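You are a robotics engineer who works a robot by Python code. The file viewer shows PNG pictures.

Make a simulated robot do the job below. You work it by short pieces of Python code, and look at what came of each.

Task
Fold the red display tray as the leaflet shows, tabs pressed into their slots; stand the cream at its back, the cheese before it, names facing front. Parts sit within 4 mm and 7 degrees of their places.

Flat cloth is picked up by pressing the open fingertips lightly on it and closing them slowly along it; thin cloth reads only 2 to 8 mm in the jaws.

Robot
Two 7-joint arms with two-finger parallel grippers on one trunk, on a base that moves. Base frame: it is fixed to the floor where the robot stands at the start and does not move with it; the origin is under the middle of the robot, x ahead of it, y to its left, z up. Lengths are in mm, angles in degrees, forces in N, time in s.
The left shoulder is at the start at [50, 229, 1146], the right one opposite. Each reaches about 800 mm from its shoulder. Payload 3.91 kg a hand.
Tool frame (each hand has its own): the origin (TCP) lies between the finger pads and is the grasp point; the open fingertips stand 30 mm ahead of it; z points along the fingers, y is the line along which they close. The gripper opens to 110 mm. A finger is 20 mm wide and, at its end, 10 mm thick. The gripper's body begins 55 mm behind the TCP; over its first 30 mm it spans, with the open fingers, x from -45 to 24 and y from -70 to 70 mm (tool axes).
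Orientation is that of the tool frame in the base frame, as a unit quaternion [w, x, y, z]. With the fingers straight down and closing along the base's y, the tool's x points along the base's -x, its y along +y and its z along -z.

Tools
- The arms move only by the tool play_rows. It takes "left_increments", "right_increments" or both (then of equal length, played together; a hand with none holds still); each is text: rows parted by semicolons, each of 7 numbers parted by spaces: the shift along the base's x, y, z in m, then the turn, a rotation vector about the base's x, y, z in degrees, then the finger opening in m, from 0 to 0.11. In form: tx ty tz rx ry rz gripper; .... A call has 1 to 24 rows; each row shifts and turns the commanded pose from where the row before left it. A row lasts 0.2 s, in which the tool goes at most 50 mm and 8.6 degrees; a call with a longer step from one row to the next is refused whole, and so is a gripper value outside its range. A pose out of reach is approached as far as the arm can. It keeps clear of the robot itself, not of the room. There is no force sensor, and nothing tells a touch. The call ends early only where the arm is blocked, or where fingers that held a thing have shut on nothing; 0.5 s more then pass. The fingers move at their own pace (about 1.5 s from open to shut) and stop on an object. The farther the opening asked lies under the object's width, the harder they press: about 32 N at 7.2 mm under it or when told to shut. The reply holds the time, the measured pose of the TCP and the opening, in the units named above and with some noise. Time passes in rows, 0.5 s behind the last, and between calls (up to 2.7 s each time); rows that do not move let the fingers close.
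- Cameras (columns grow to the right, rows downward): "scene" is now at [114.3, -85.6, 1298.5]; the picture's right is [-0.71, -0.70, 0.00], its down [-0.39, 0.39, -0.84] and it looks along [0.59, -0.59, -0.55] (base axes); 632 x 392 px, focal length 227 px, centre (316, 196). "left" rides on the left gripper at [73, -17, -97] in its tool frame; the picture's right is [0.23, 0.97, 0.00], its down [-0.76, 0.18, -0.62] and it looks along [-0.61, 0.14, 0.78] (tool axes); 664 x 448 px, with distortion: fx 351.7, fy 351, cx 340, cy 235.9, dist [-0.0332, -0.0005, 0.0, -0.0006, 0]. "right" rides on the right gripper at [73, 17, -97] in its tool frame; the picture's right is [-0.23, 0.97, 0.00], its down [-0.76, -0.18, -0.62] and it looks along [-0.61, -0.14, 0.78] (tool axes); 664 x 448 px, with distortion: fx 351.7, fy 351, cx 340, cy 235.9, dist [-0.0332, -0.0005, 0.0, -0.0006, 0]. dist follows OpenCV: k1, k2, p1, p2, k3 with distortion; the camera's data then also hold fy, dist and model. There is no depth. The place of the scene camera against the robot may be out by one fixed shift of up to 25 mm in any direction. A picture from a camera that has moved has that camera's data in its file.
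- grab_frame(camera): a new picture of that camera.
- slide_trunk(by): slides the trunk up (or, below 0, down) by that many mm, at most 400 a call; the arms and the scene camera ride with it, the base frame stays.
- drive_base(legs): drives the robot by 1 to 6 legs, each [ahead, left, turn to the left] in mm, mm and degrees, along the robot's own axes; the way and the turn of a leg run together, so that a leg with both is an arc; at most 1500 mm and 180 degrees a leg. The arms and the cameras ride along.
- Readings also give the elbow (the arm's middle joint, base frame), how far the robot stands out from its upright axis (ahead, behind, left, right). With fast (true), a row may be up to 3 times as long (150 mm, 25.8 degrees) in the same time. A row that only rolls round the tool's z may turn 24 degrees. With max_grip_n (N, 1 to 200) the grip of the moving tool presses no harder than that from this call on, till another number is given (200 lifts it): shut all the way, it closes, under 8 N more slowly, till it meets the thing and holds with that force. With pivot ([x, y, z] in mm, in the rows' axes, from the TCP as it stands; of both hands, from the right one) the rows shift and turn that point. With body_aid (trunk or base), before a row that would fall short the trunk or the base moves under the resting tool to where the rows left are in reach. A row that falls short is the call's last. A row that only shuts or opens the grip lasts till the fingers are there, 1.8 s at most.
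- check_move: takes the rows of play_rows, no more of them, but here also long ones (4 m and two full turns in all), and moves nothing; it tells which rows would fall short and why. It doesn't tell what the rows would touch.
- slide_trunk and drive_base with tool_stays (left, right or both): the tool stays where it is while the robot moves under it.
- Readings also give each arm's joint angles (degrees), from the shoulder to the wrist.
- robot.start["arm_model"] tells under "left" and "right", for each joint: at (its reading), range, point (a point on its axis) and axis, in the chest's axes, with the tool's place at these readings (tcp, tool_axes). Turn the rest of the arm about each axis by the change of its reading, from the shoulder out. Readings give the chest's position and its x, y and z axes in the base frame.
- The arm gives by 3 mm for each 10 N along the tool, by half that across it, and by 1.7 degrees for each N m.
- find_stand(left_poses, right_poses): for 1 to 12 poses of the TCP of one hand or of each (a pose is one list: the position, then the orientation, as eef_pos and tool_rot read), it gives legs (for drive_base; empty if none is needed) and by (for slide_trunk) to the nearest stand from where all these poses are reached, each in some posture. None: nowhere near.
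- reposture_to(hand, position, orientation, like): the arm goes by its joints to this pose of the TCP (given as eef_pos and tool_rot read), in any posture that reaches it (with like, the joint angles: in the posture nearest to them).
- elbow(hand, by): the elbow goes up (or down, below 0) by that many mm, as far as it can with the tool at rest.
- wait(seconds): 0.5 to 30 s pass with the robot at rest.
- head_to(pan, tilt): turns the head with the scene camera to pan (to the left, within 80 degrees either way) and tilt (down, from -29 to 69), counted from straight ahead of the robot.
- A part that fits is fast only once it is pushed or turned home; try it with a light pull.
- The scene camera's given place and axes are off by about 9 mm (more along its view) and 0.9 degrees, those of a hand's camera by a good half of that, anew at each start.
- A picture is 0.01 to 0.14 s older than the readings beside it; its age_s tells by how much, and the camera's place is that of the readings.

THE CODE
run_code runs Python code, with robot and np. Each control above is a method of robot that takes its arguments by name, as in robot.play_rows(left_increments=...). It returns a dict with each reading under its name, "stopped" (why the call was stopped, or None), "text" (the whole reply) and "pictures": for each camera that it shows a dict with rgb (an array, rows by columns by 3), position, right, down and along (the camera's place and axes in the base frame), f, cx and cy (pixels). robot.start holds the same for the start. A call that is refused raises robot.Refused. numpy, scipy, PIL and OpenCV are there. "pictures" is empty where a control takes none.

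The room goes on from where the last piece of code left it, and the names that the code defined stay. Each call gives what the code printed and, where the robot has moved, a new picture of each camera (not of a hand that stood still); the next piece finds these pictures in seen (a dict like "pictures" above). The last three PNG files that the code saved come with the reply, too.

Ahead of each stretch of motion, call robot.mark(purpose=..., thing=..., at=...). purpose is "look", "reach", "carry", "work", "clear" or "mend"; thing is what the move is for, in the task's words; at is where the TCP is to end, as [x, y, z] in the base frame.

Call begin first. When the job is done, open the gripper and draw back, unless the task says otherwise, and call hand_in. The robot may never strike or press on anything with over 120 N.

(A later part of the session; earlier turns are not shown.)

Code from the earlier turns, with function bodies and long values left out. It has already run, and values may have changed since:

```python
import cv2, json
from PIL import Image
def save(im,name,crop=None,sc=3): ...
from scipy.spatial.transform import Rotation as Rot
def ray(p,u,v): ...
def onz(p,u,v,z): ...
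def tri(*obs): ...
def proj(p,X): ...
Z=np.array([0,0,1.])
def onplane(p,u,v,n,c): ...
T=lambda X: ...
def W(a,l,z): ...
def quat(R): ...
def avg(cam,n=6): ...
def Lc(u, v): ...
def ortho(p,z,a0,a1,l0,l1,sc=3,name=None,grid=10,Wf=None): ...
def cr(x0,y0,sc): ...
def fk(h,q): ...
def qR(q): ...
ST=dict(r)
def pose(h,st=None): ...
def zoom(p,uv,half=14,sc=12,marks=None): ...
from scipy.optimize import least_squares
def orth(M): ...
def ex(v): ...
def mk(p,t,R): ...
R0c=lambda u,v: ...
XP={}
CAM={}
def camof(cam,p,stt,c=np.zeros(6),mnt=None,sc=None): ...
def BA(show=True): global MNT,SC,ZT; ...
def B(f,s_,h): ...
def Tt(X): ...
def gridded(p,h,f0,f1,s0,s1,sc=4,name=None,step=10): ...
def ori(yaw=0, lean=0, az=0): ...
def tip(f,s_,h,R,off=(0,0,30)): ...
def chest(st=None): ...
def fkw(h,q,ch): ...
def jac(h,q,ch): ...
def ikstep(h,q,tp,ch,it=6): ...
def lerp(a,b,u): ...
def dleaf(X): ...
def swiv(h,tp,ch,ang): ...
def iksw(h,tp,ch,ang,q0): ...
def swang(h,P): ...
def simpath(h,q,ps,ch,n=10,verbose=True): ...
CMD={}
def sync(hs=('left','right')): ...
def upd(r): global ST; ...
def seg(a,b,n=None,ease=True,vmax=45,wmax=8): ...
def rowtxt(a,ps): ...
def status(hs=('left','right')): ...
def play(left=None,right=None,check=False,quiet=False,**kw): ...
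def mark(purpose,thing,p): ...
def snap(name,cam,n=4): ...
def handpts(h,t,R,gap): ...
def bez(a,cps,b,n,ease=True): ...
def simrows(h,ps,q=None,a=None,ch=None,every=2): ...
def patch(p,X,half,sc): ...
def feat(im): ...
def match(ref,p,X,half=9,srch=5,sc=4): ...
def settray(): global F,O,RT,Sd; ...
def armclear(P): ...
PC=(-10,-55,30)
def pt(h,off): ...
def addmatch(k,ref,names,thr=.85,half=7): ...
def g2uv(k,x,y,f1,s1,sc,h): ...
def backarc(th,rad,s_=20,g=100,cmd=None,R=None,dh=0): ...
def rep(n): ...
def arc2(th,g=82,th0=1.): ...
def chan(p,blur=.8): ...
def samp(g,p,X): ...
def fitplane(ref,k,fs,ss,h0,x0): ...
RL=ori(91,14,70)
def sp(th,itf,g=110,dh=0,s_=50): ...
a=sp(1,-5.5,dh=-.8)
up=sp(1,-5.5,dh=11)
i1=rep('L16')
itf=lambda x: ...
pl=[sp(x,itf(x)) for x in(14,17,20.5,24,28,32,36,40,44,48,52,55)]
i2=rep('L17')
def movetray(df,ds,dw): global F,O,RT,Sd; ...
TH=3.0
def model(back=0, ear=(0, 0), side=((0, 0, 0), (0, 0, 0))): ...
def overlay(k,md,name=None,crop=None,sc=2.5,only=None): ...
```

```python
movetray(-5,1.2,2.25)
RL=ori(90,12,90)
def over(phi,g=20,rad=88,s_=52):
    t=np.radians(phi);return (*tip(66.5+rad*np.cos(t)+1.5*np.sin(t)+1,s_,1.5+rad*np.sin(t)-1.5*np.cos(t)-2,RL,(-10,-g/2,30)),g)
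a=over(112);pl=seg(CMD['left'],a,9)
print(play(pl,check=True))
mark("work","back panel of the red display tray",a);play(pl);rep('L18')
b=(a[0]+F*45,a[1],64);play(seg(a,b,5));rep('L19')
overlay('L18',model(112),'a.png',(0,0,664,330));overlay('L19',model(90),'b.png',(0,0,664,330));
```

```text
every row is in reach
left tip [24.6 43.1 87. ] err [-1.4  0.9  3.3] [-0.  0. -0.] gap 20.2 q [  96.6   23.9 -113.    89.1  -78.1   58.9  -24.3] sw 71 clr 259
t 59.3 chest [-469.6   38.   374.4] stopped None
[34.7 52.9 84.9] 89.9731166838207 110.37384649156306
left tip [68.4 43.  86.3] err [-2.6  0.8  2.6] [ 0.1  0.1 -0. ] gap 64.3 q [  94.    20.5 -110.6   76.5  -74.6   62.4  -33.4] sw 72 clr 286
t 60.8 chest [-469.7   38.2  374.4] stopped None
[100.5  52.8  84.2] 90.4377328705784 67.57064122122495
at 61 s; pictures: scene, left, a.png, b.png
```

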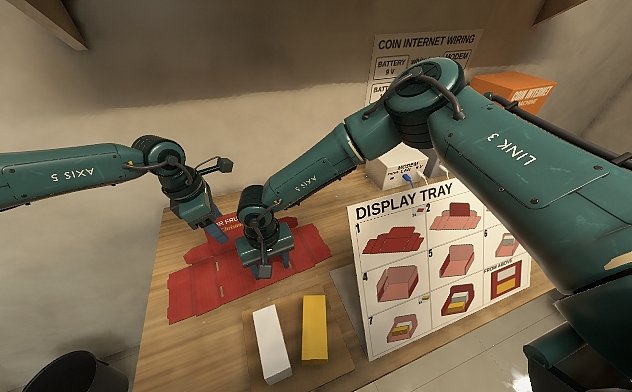

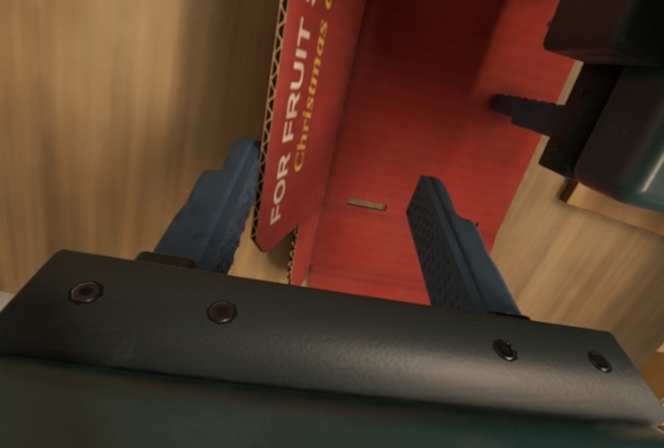

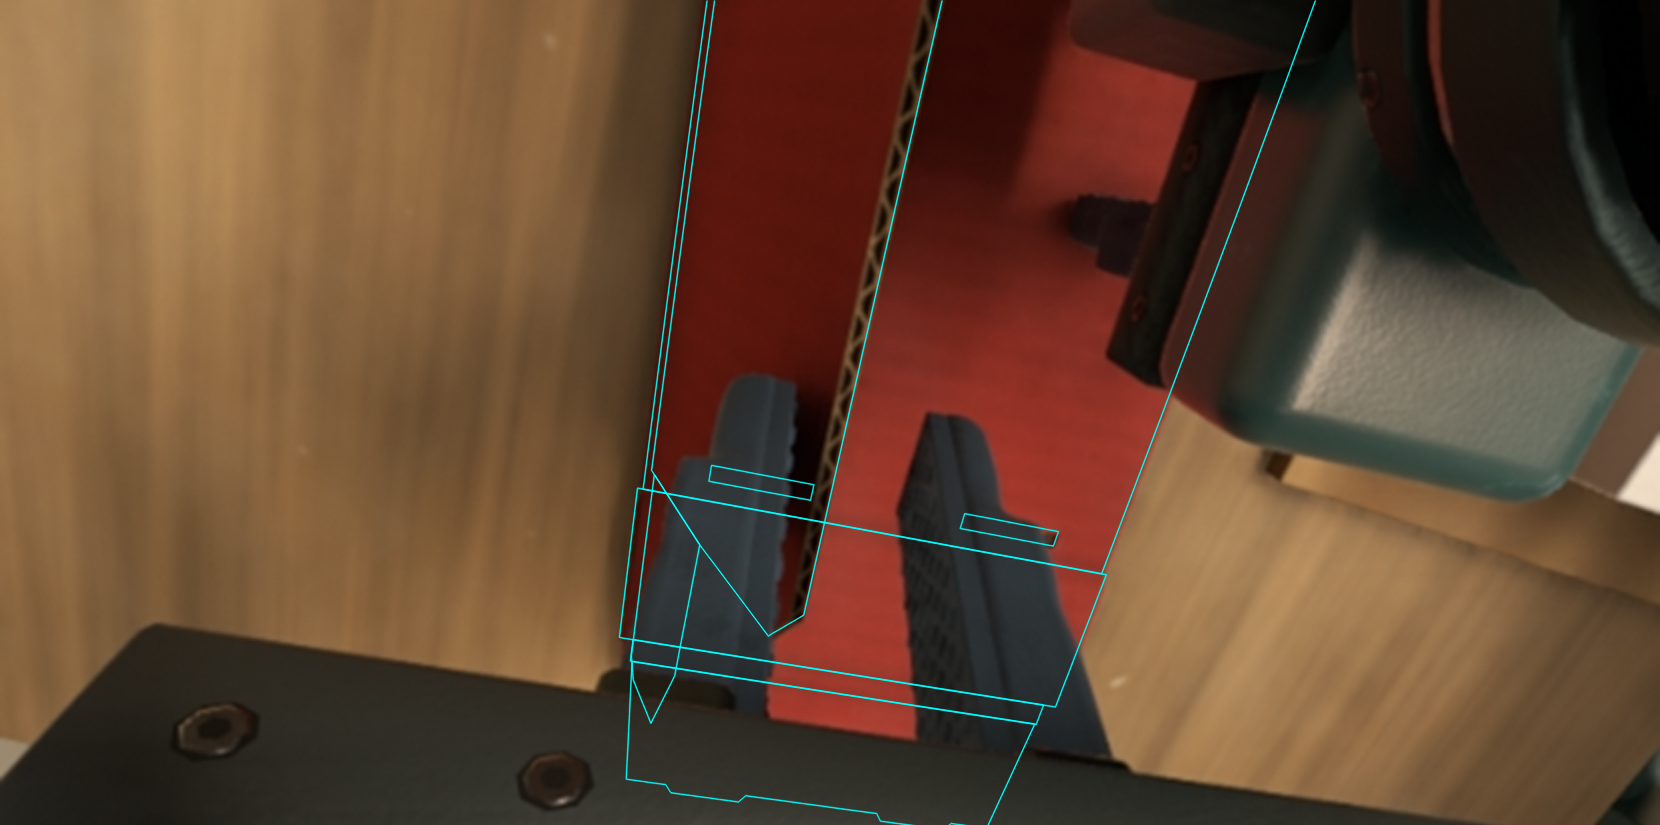

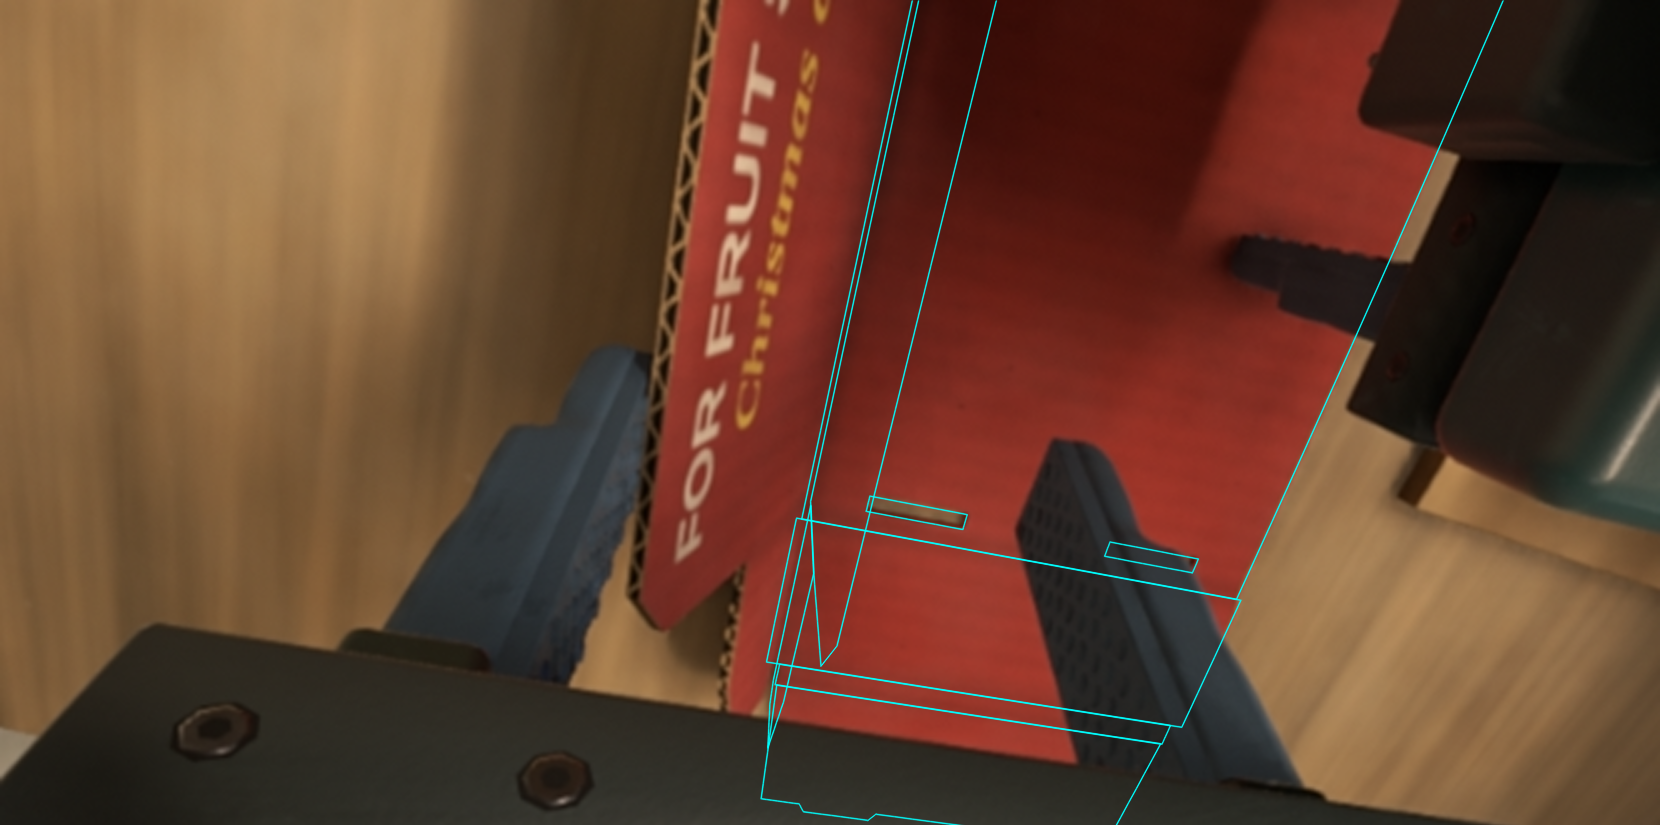

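```python
def fitang(k,key,idx,uv,fn,rng):
    e=[(np.linalg.norm(proj(CAM[k],O+fn(a)[key][idx]@RT.T)-np.array(uv),axis=1).mean(),a) for a in np.arange(*rng,.25)];return min(e)
c25=cr(0,0,2.5)
print(fitang('L19','back',[3,2],[c25(640,597),c25(666,630)],lambda a:model(a),(50,100)))
overlay('L19',model(74),'b.png',(190,90,390,300),6);
```

```text
(np.float64(0.8109007306569277), np.float64(71.5))
at 61 s; pictures: b.png
```

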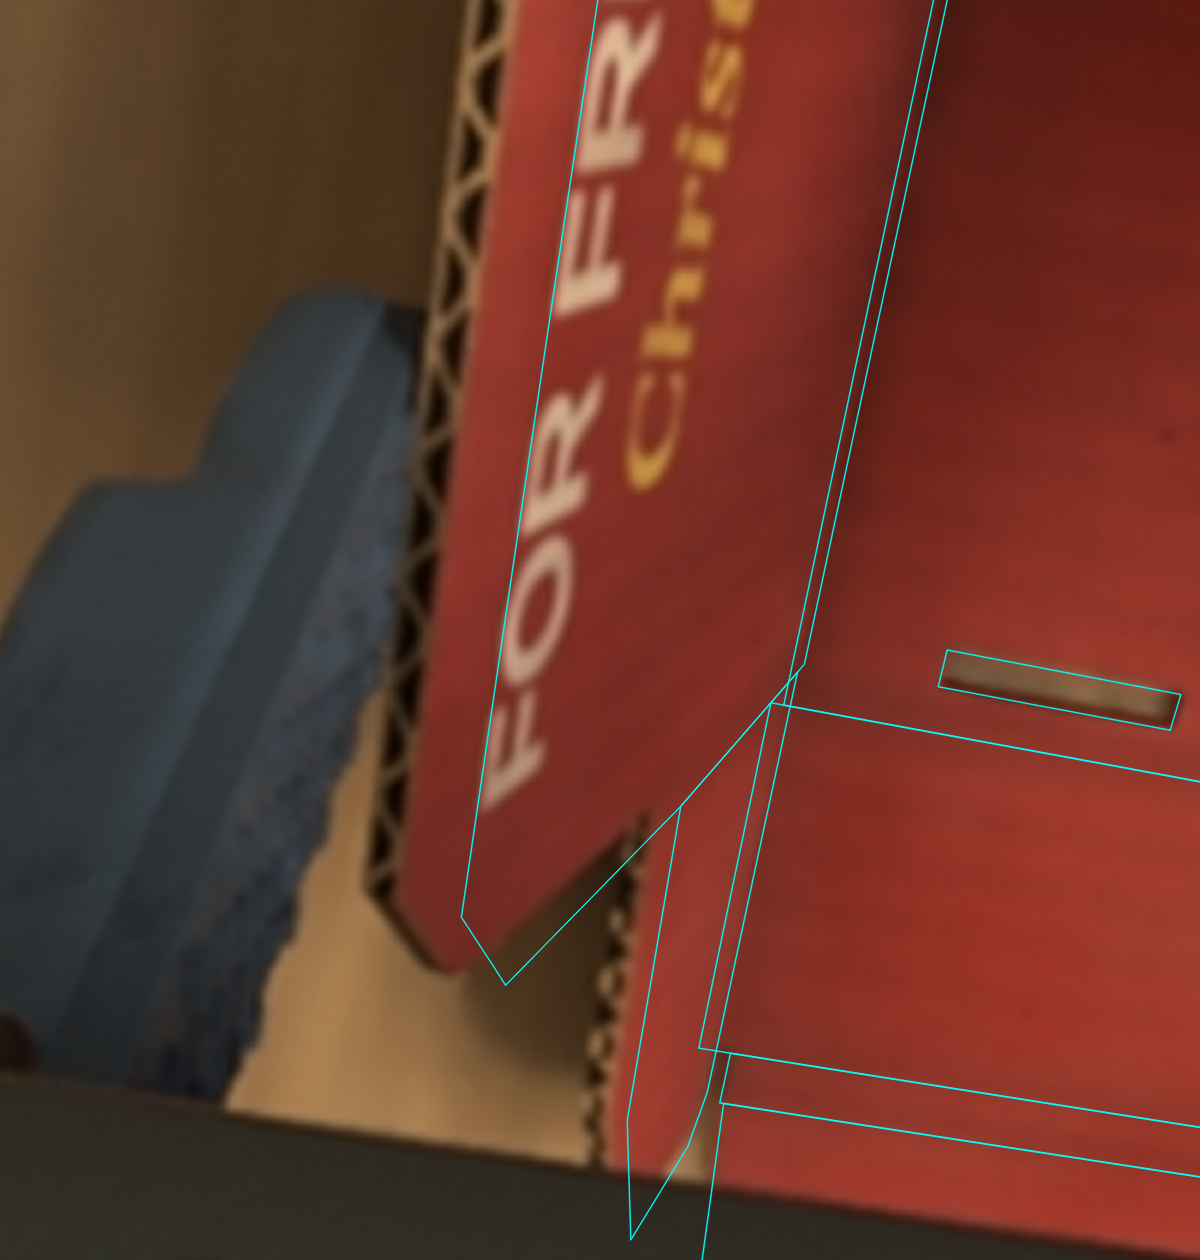

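```python
b=(CMD['left'][0]+F*14-Z*26,RL,110)
mark("work","back panel of the red display tray",b);play(seg(CMD['left'],b,5));rep('L20')
overlay('L20',model(60),'b.png',(0,0,664,330));
```

```text
left tip [84.2 43.8 60. ] err [-0.7  1.5  2.3] [-0.   0.   0.1] gap 109.9 q [  90.4   18.3 -110.6   70.2  -74.8   61.3  -37.2] sw 73 clr 295
t 62.3 chest [-469.7   38.2  374.4] stopped None
[139.1  53.7  57.9] 92.90890468666268 38.09927019962217
at 62 s; pictures: scene, left, b.png
```

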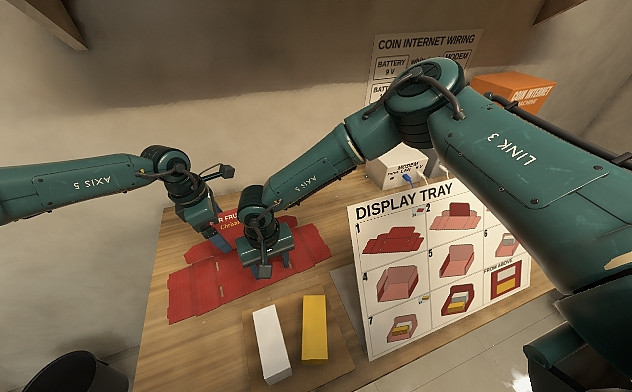

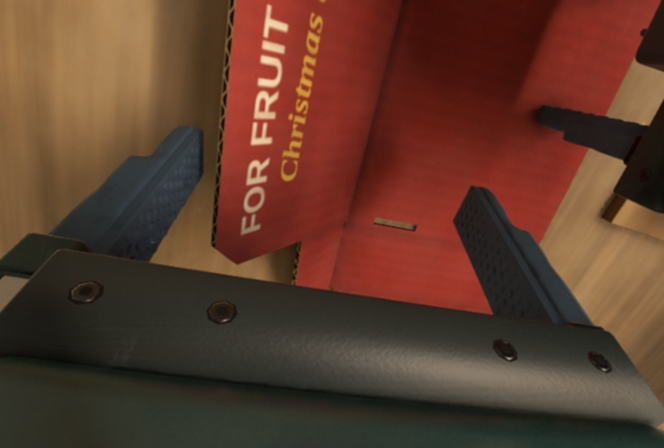

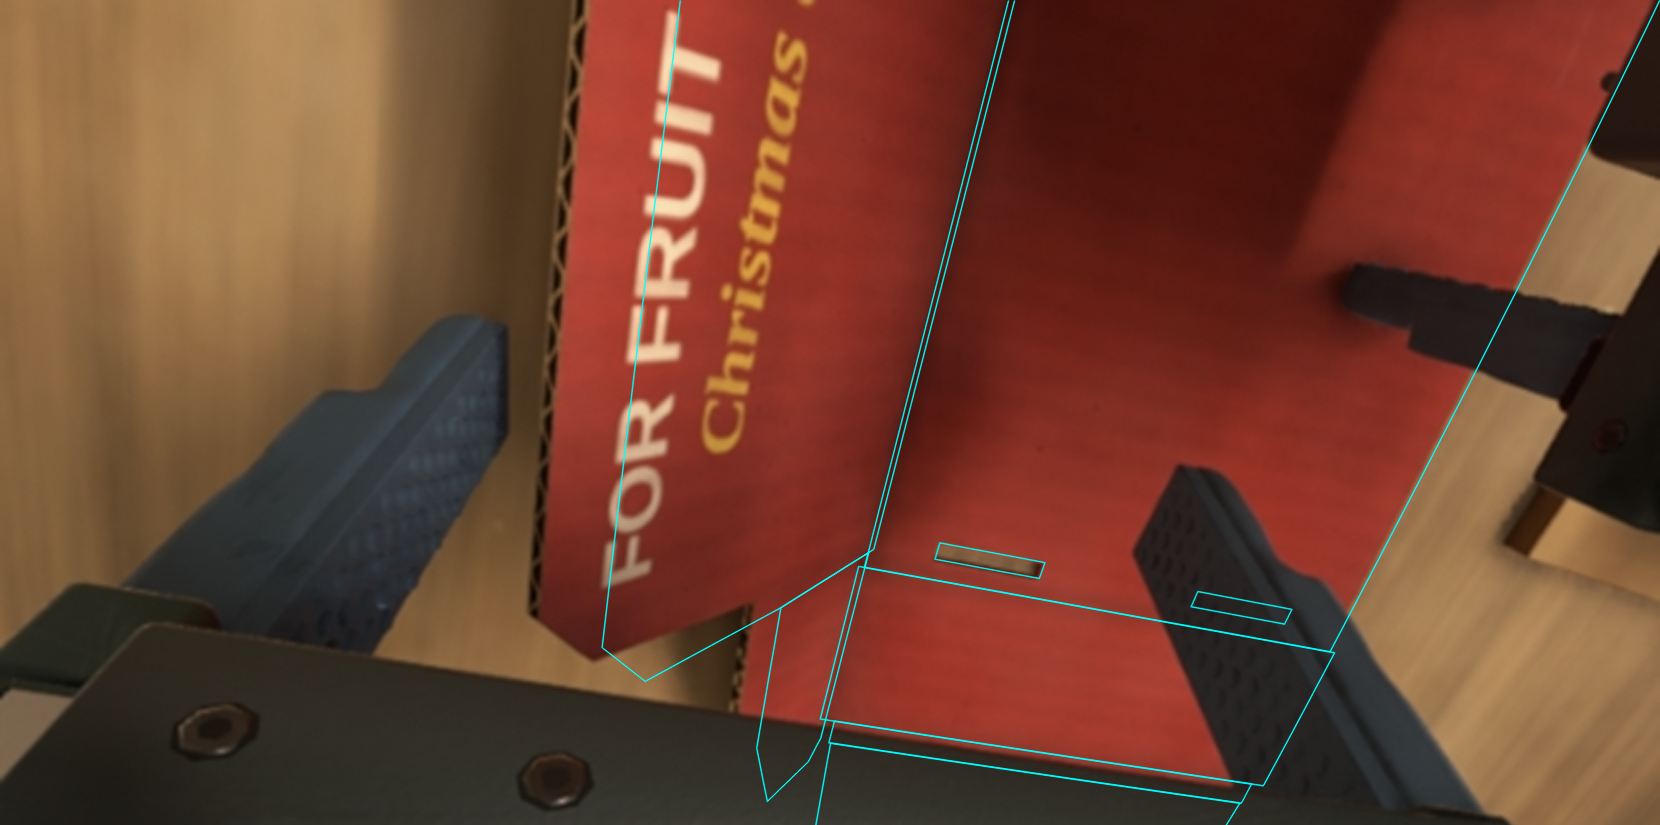

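```python
print(fitang('L20','back',[3,2],[c25(540,620),c25(594,661)],lambda a:model(a),(30,100)));status()
snap('S20','scene');overlay('S20',model(53),'a.png',(150,140,350,340),6);
```

```text
(np.float64(2.628398489255778), np.float64(53.5))
left tip [84.2 43.8 60. ] err [-0.7  1.5  2.3] [-0.   0.   0.1] gap 109.9 q [  90.4   18.3 -110.6   70.2  -74.8   61.3  -37.2] sw 73 clr 295
right tip [-35.  -37.2   1.8] err [-1.1  0.4  5.4] [0.1 0.  0.1] gap 59.5 q [  96.8    9.2 -128.3   89.6  -81.3   53.  -109.9] sw 57 clr 32
t 62.3 chest [-469.7   38.2  374.4] stopped None
at 62 s; pictures: a.png
```

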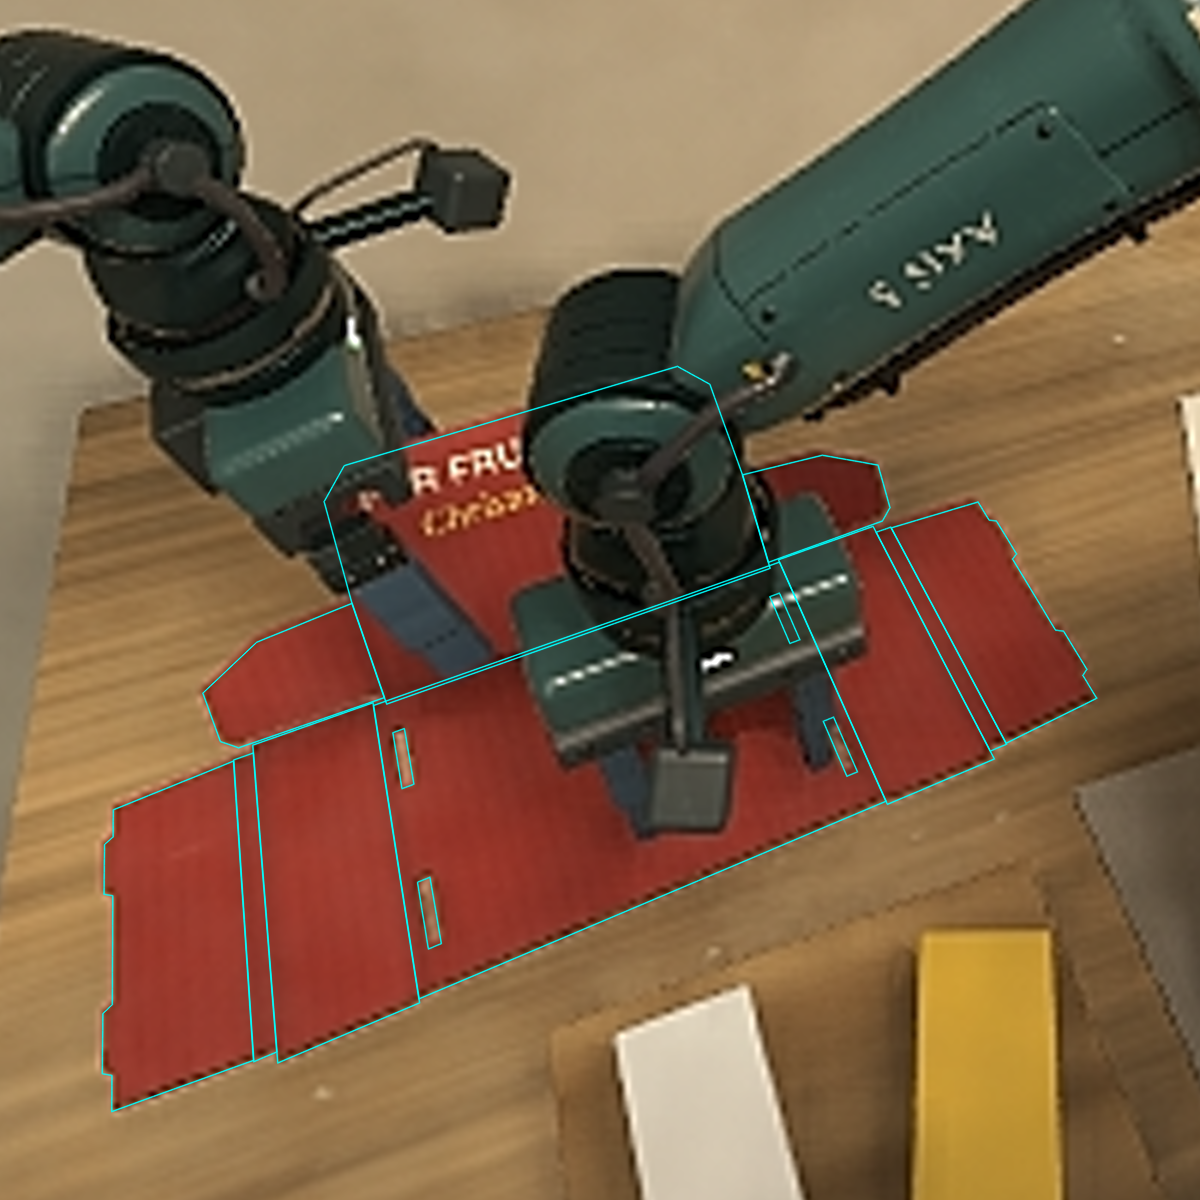

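```python
def ikj3(tp,ch=None,j3=-128.4,q0=None):
    ch=ch or chest()
    def f(q):
        t,R,P=fkw('right',q,ch);return np.r_[tp[0]-t,Rot.from_matrix(tp[1]@R.T).as_rotvec()*200,3*(q[2]-j3)]
    q=least_squares(f,ST['right_joint angles'] if q0 is None else q0).x;P=fkw('right',q,ch)[2]
    return q,round(swang('right',P)),round(armclear(P)),round(dleaf(handpts('right',*tp[:2],60)).min())
print(Tt(XP['lfTL']),ST['trunk travel left (down, up)'])
for dz in(0,65):
    ch=chest();ch=(ch[0]+Z*dz,ch[1])
    for n,tp in dict(now=tip(-35,-37,2,ori(0)),fw=tip(-53,-37,2,ori(0)),fwl=tip(-55,-37,2,ori(0,5,0)),ear=tip(80,-130,25,ori(0)),side0=tip(0,-140,0,ori(0,3,-90)),side0b=tip(0,-140,0,ori(0,10,-15)),side0c=tip(0,-140,0,ori(0,20,-8)),pinch=tip(0,-86,8,ori(0)),pinch2=tip(-10,-86,8,ori(0)),up=tip(0,-110,50,ori(0))).items():
        print(dz,n,*ikj3(tp,ch))
```

```text
[-136.7 -155.6  265.3] [-436.0, 67.0]
0 now [  96.9    9.3 -128.4   89.6  -81.1   53.1 -110.3] 57 32 119
0 fw [  97.4   10.3 -128.4   94.   -83.9   52.7 -106.1] 57 25 109
0 fwl [  96.8    9.3 -128.4   89.7  -75.5   54.9 -113.5] 57 31 117
0 ear [  94.9   12.7 -128.4   63.3  -66.3   59.9 -142.8] 55 60 143
0 side0 [  95.8   24.7 -128.4   87.3  -79.3   52.2 -128.6] 59 37 85
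0 side0b [  94.    20.1 -128.4   76.1  -65.5   60.8 -140.3] 57 47 102
0 side0c [  90.3   14.6 -128.4   62.   -54.9   72.3 -150.5] 56 36 124
0 pinch [  96.9   15.  -128.4   85.   -78.1   54.5 -121.3] 57 46 101
0 pinch2 [  97.2   15.8 -128.4   87.7  -79.7   54.3 -119.1] 57 42 94
0 up [ 102.9   19.7 -128.4   89.7  -75.2   57.  -123.9] 56 66 71
65 now [  86.7    7.8 -128.4   82.1  -87.7   51.1 -110.7] 60 37 119
65 fw [  86.9    9.  -128.4   86.6  -91.    51.  -106.3] 61 29 109
65 fwl [  86.6    7.8 -128.4   82.2  -82.    53.  -114.1] 60 36 117
65 ear [  85.9    9.8 -128.4   55.   -68.5   56.3 -145.2] 56 77 143
65 side0 [  86.5   22.  -128.4   79.6  -83.    48.1 -129.7] 59 45 85
65 side0b [  84.9   17.  -128.4   67.7  -67.8   57.2 -143. ] 57 56 102
65 side0c [  81.    10.7 -128.4   51.4  -56.3   69.8 -154.7] 56 51 124
65 pinch [  87.3   12.9 -128.4   77.5  -83.2   51.4 -122. ] 59 51 101
65 pinch2 [  87.6   13.8 -128.4   80.4  -85.1   51.2 -119.6] 59 46 94
65 up [  93.6   18.  -128.4   84.1  -81.3   53.5 -123.2] 58 72 71
at 62 s; pictures: none, as the robot has not moved
```

```python
Rr0=ori(0)
pr=[(*tip(*p,Rr0),60) for p in((-34,-37.5,3),(-36,-38,9),(-44,-39,12),(-52,-40,9),(-53,-40,3),(-53,-40,-1),(-53,-40,-3))]
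mark("reach","floor of the red display tray",pr[-1]);play(None,pr)
def over(phi,g=50,rad=75,s_=60,lean=28):
    t=np.radians(phi);return (*tip(66.5+rad*np.cos(t)+1.5*np.sin(t)+1,s_,1.5+rad*np.sin(t)-1.5*np.cos(t)-2.3,ori(90,lean,90),(-10,-g/2,30)),g)
angs=[42,49,57,66,76,86,96,106,116,125,132,138];gs=np.clip(np.linspace(100,0,12),50,110)
pl=[over(a,g,np.interp(a,[40,130],[92,75]),np.interp(a,[40,110],[53,60]),np.interp(a,[38,110],[12,28])) for a,g in zip(angs,gs)]
t=play(pl+[over(150),over(163),over(175)],check=True);print(t)
mark("work","back panel of the red display tray",over(150));play(pl);rep('L21')
e=(pose('left')[0]-CMD['left'][0])@RT
if np.linalg.norm(e-[-1.5,1,2.5])<3: play([over(143),over(147),over(150)]);rep('L22');snap('R22','right');overlay('L22',model(150),'a.png',(0,0,664,330));overlay('R22',model(150),'b.png',(0,0,664,330));
```

```text
right tip [-53.8 -41.3   3.4] err [-0.8 -1.3  6.4] [ 0.   0.  -0.1] gap 59.5 q [  96.    11.7 -126.7   94.4  -86.    54.3 -105.6] sw 60 clr 22
t 63.9 chest [-469.4   37.2  376.5] stopped None
every row is in reach
left tip [-11.5  51.5  58.3] err [0.7 0.3 3.1] [-0.1 -0.7  0.5] gap 50.4 q [  88.8   37.7 -111.7  101.6  -83.2   42.1  -26.7] sw 76 clr 300
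t 66.8 chest [-468.4   37.4  378.4] stopped None
[13.7 60.5 53.9] 74.69217915104485 134.47285402042854
left tip [-20.2  52.9  49.1] err [1.5 1.7 6.4] [-0.3 -1.3  0.4] gap 50.6 q [  88.    38.  -112.7  103.1  -86.2   40.3  -24.7] sw 75 clr 298
t 68.0 chest [-468.5   37.2  378.4] stopped None
[ 5.1 61.9 44.9] 75.28295985632212 143.9736471287782
at 68 s; pictures: scene, right, left, a.png, b.png
```

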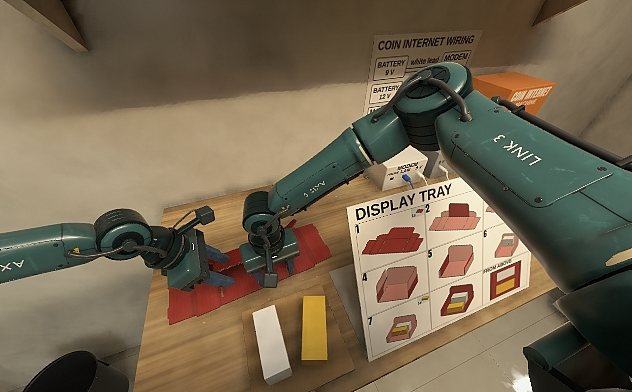

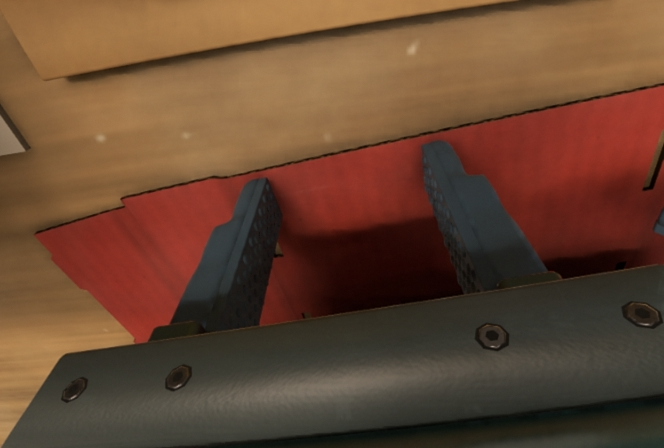

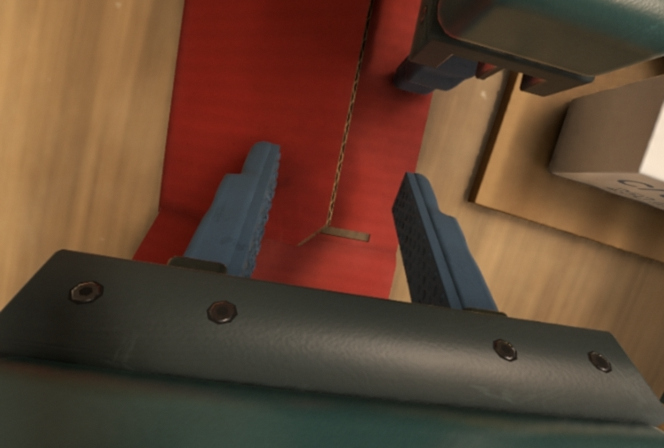

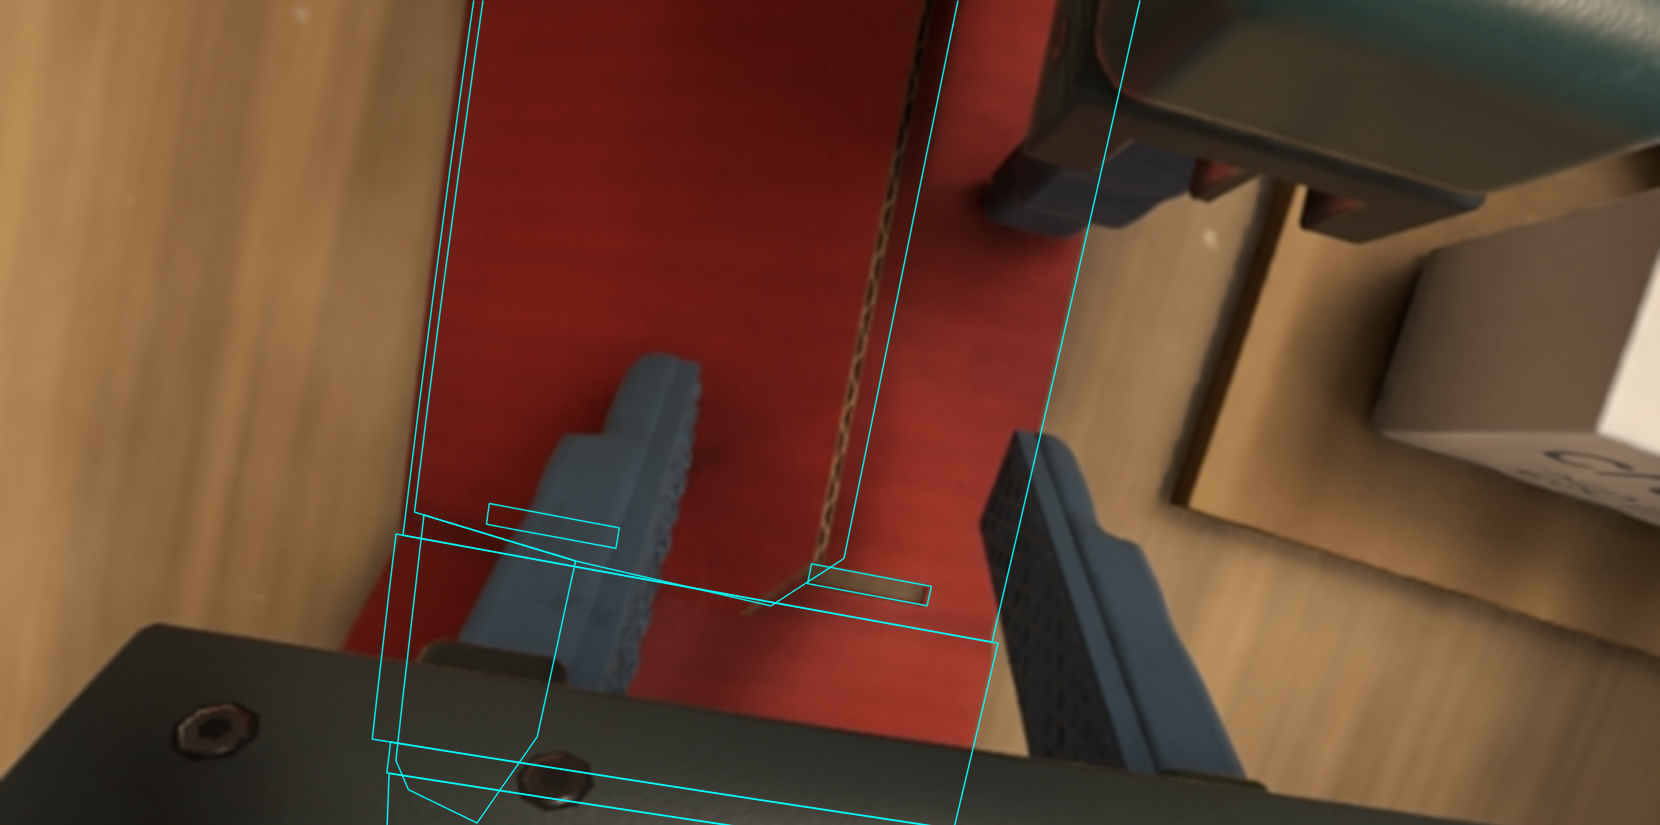

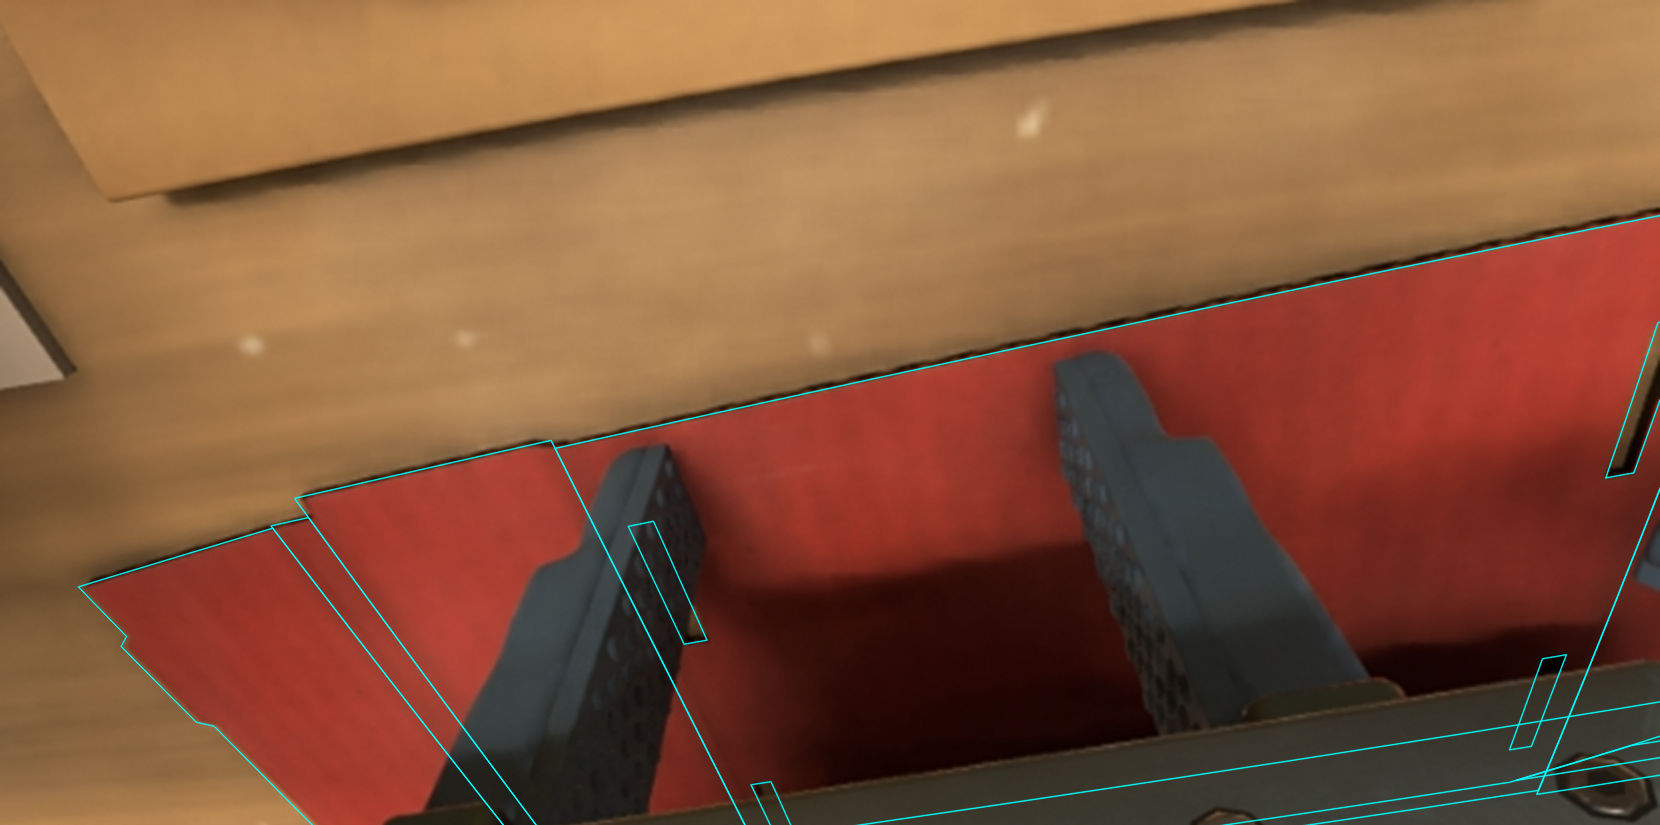

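```python
snap('S22','scene');save(CAM['S22'],'c.png',(150,200,350,340),7)
angs=[146,138,126,113,100,87,74,63,56];gs=[50,50,50,55,65,75,80,80,80]
pl=[over(a,g,np.interp(a,[56,130],[84,75]),np.interp(a,[40,110],[53,60]),np.interp(a,[56,130],[15,28])) for a,g in zip(angs,gs)]
mark("clear","back panel of the red display tray",pl[-1]);play(pl);rep('L23');snap('S23','scene')
overlay('L23',model(80),'a.png',(0,0,664,330));overlay('S23',model(80),'b.png',(150,140,350,340),6);
```

```text
left tip [72.5 46.4 73.6] err [-3.2  1.5  3. ] [-0.1 -0.2 -0.1] gap 80.1 q [  91.2   22.2 -109.8   75.7  -74.6   59.   -36.4] sw 74 clr 299
t 70.8 chest [-468.5   37.4  378.7] stopped None
[112.6  56.   71.1] 84.52000311562243 56.56845545852981
at 71 s; pictures: scene, left, c.png, a.png, b.png
```

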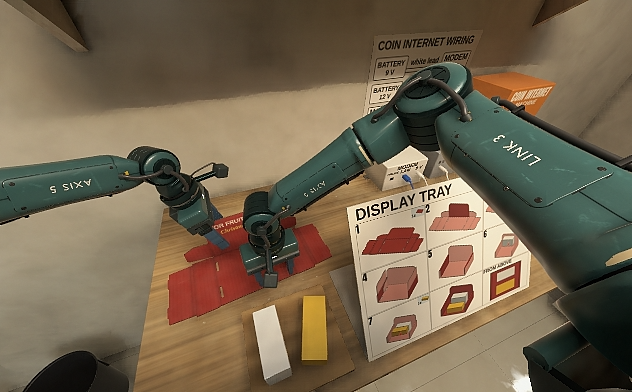

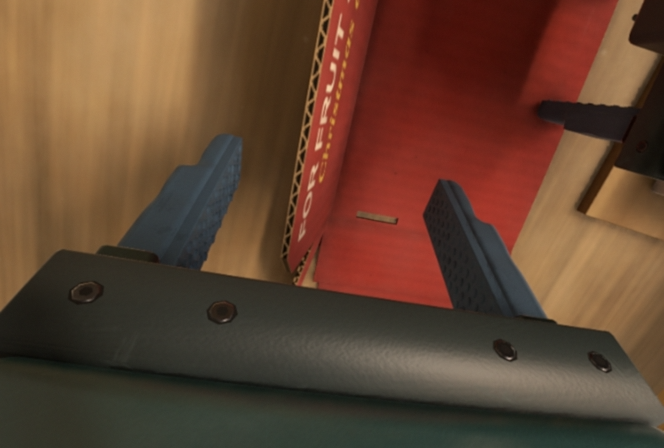

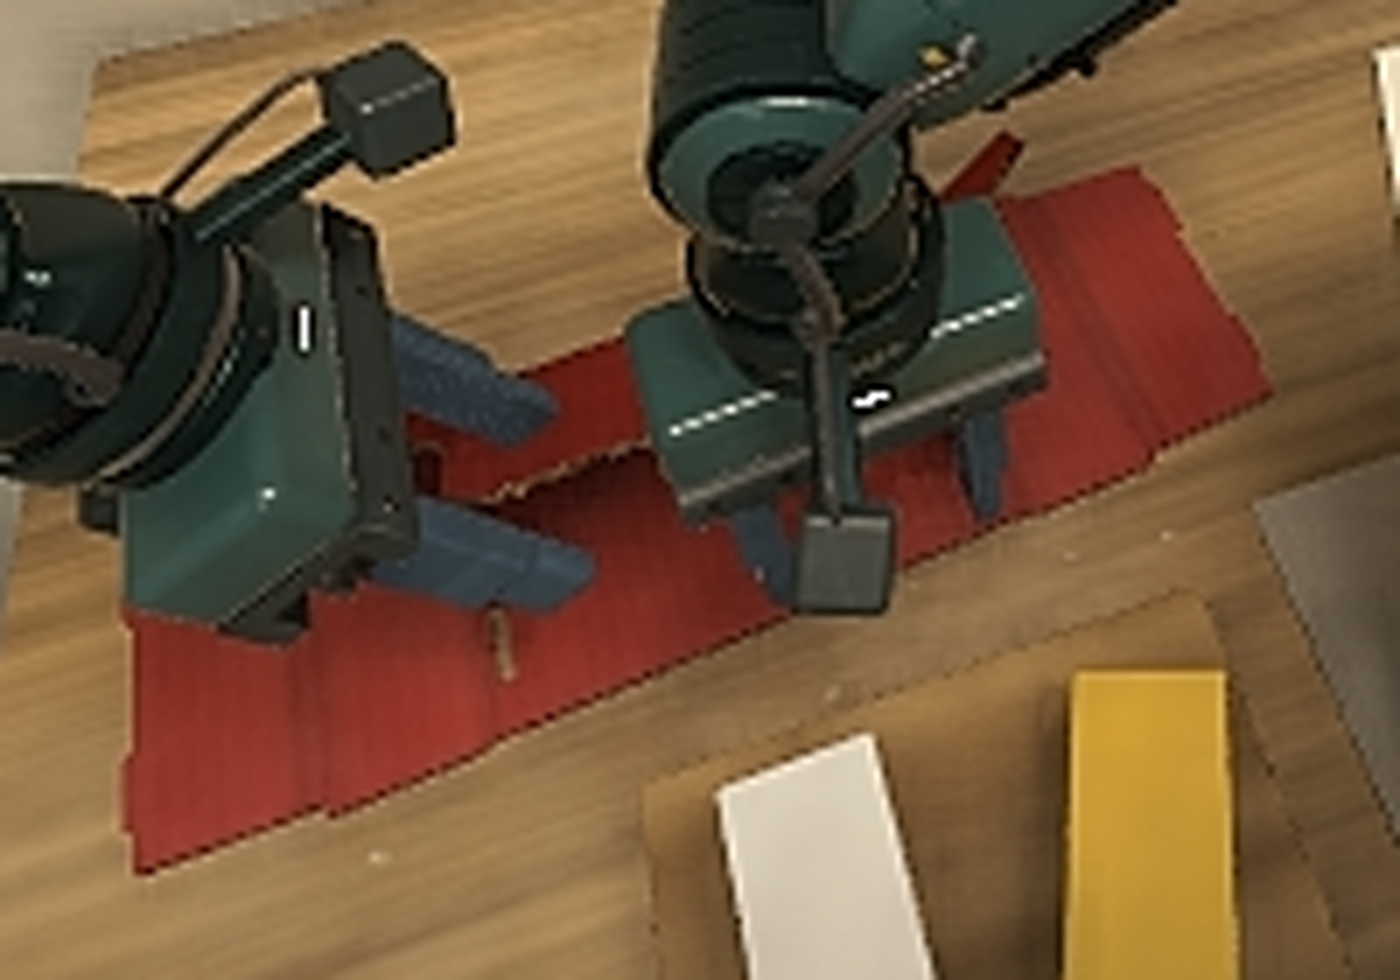

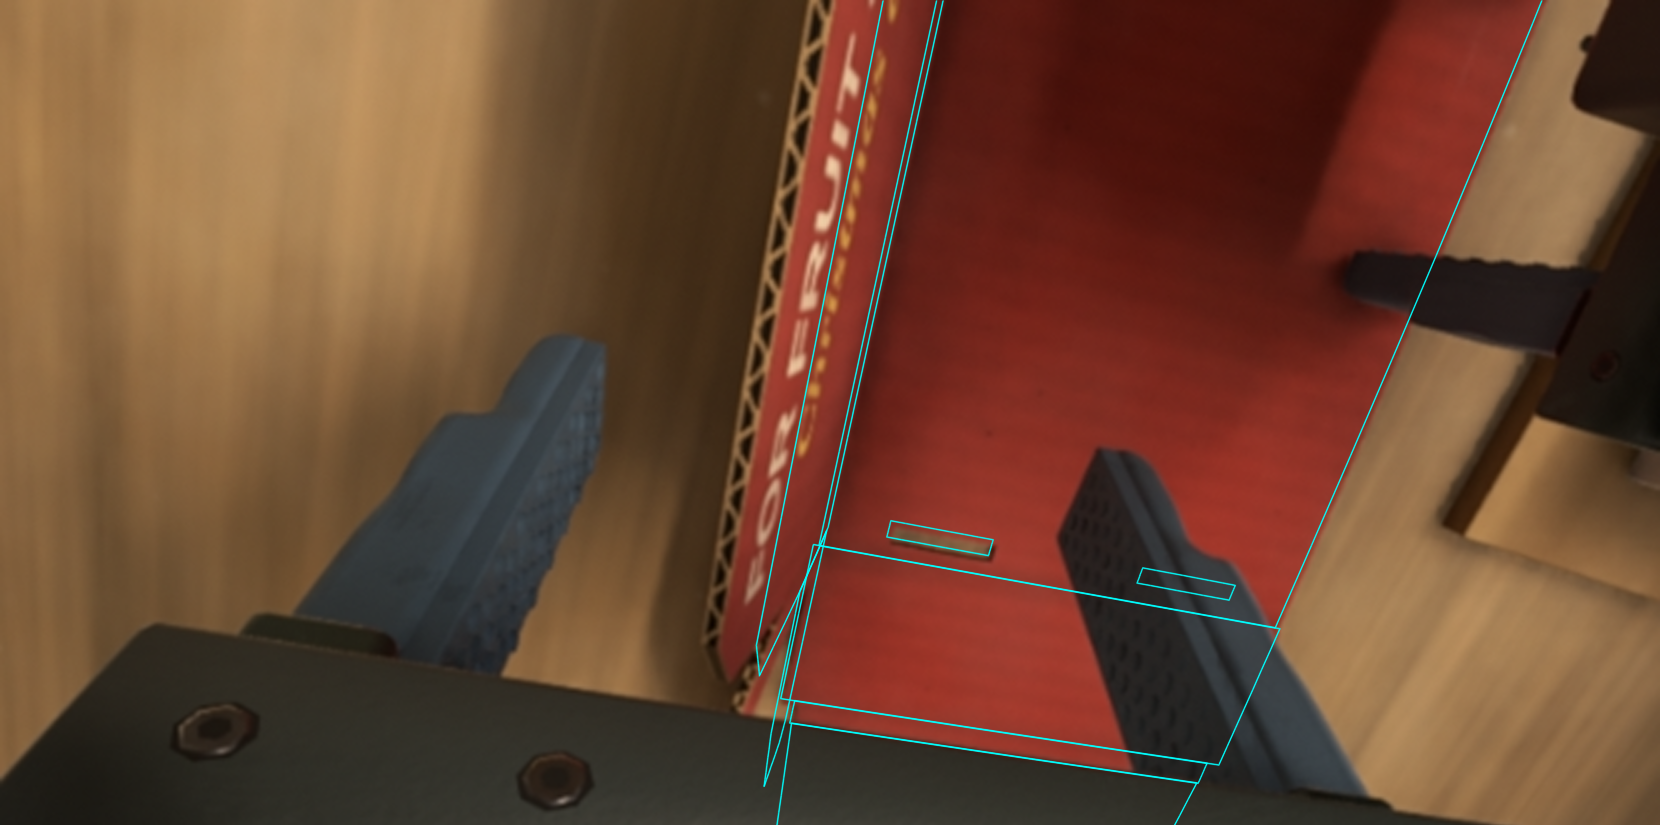

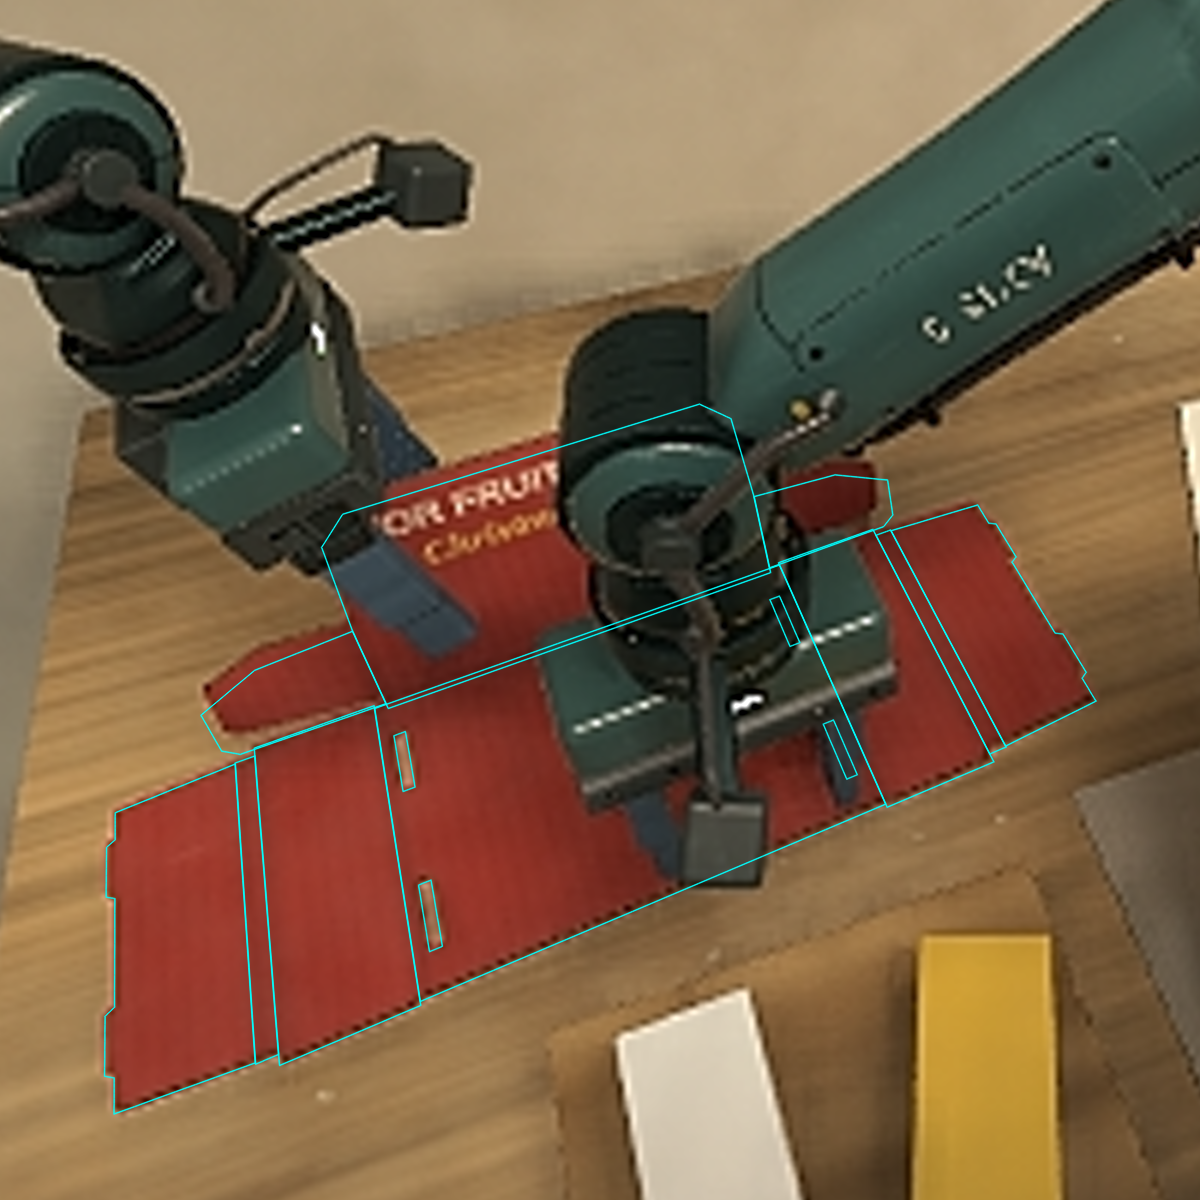

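```python
print(fitang('L23','back',[3,2],[c25(718,652),c25(729,684)],lambda a:model(a),(30,100)))
OFF={'left':np.array([-1.8,1.2,2.5]),'right':np.array([0,-.5,-.3])}
def ptip(h,f,s_,z,R,g,y=0,x=0):
    o=OFF[h];return (*tip(f-o[0],s_-o[1],z-o[2],R,(x,y,30)),g)
def earpose(h,fA,sA,z,g):
    sg=1 if h=='left' else -1
    return ptip(h,fA,sg*sA,z,ori(90*sg),g,y=sg*(g/2+5))
def earpath(h,fend=44):
    ps=[earpose(h,71-36*np.sin(np.radians(p)),85+36*np.cos(np.radians(p)),27,60) for p in(-40,-24,-6,12,30,48,66,84,102)]
    ps+=[earpose(h,f_,s_,27,g) for f_,s_,g in((37.5,69,54),(39,62,47),(40.5,56,40),(42,52,33),(fend-1,50,27),(fend,49,23))]
    return ps
e0=earpose('left',100,110,62,60);e1_=earpose('left',99,109,27,60)
c=CMD['left'];pl=bez(c,[c[0]+Sd*75,c[0]+Sd*70+F*20],e0,7)+seg(e0,e1_,3)
print(play(pl+earpath('left'),check=True))
mark("reach","left ear of the red display tray",e1_);play(pl);snap('L24','left');overlay('L24',model(77,(-12,-12)),'a.png',(0,0,664,330));
```

```text
(np.float64(6.525625340418746), np.float64(77.25))
every row is in reach
left tip [133.8 107.5  25.9] err [-2.  -0.3  1.4] [ 0.3 -0.  -0. ] gap 60.1 q [  86.    12.2 -113.5   50.2  -77.1   69.   -48.3] sw 69 clr 339
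t 73.2 chest [-468.3   37.2  378.7] stopped None
at 73 s; pictures: scene, left, a.png
```

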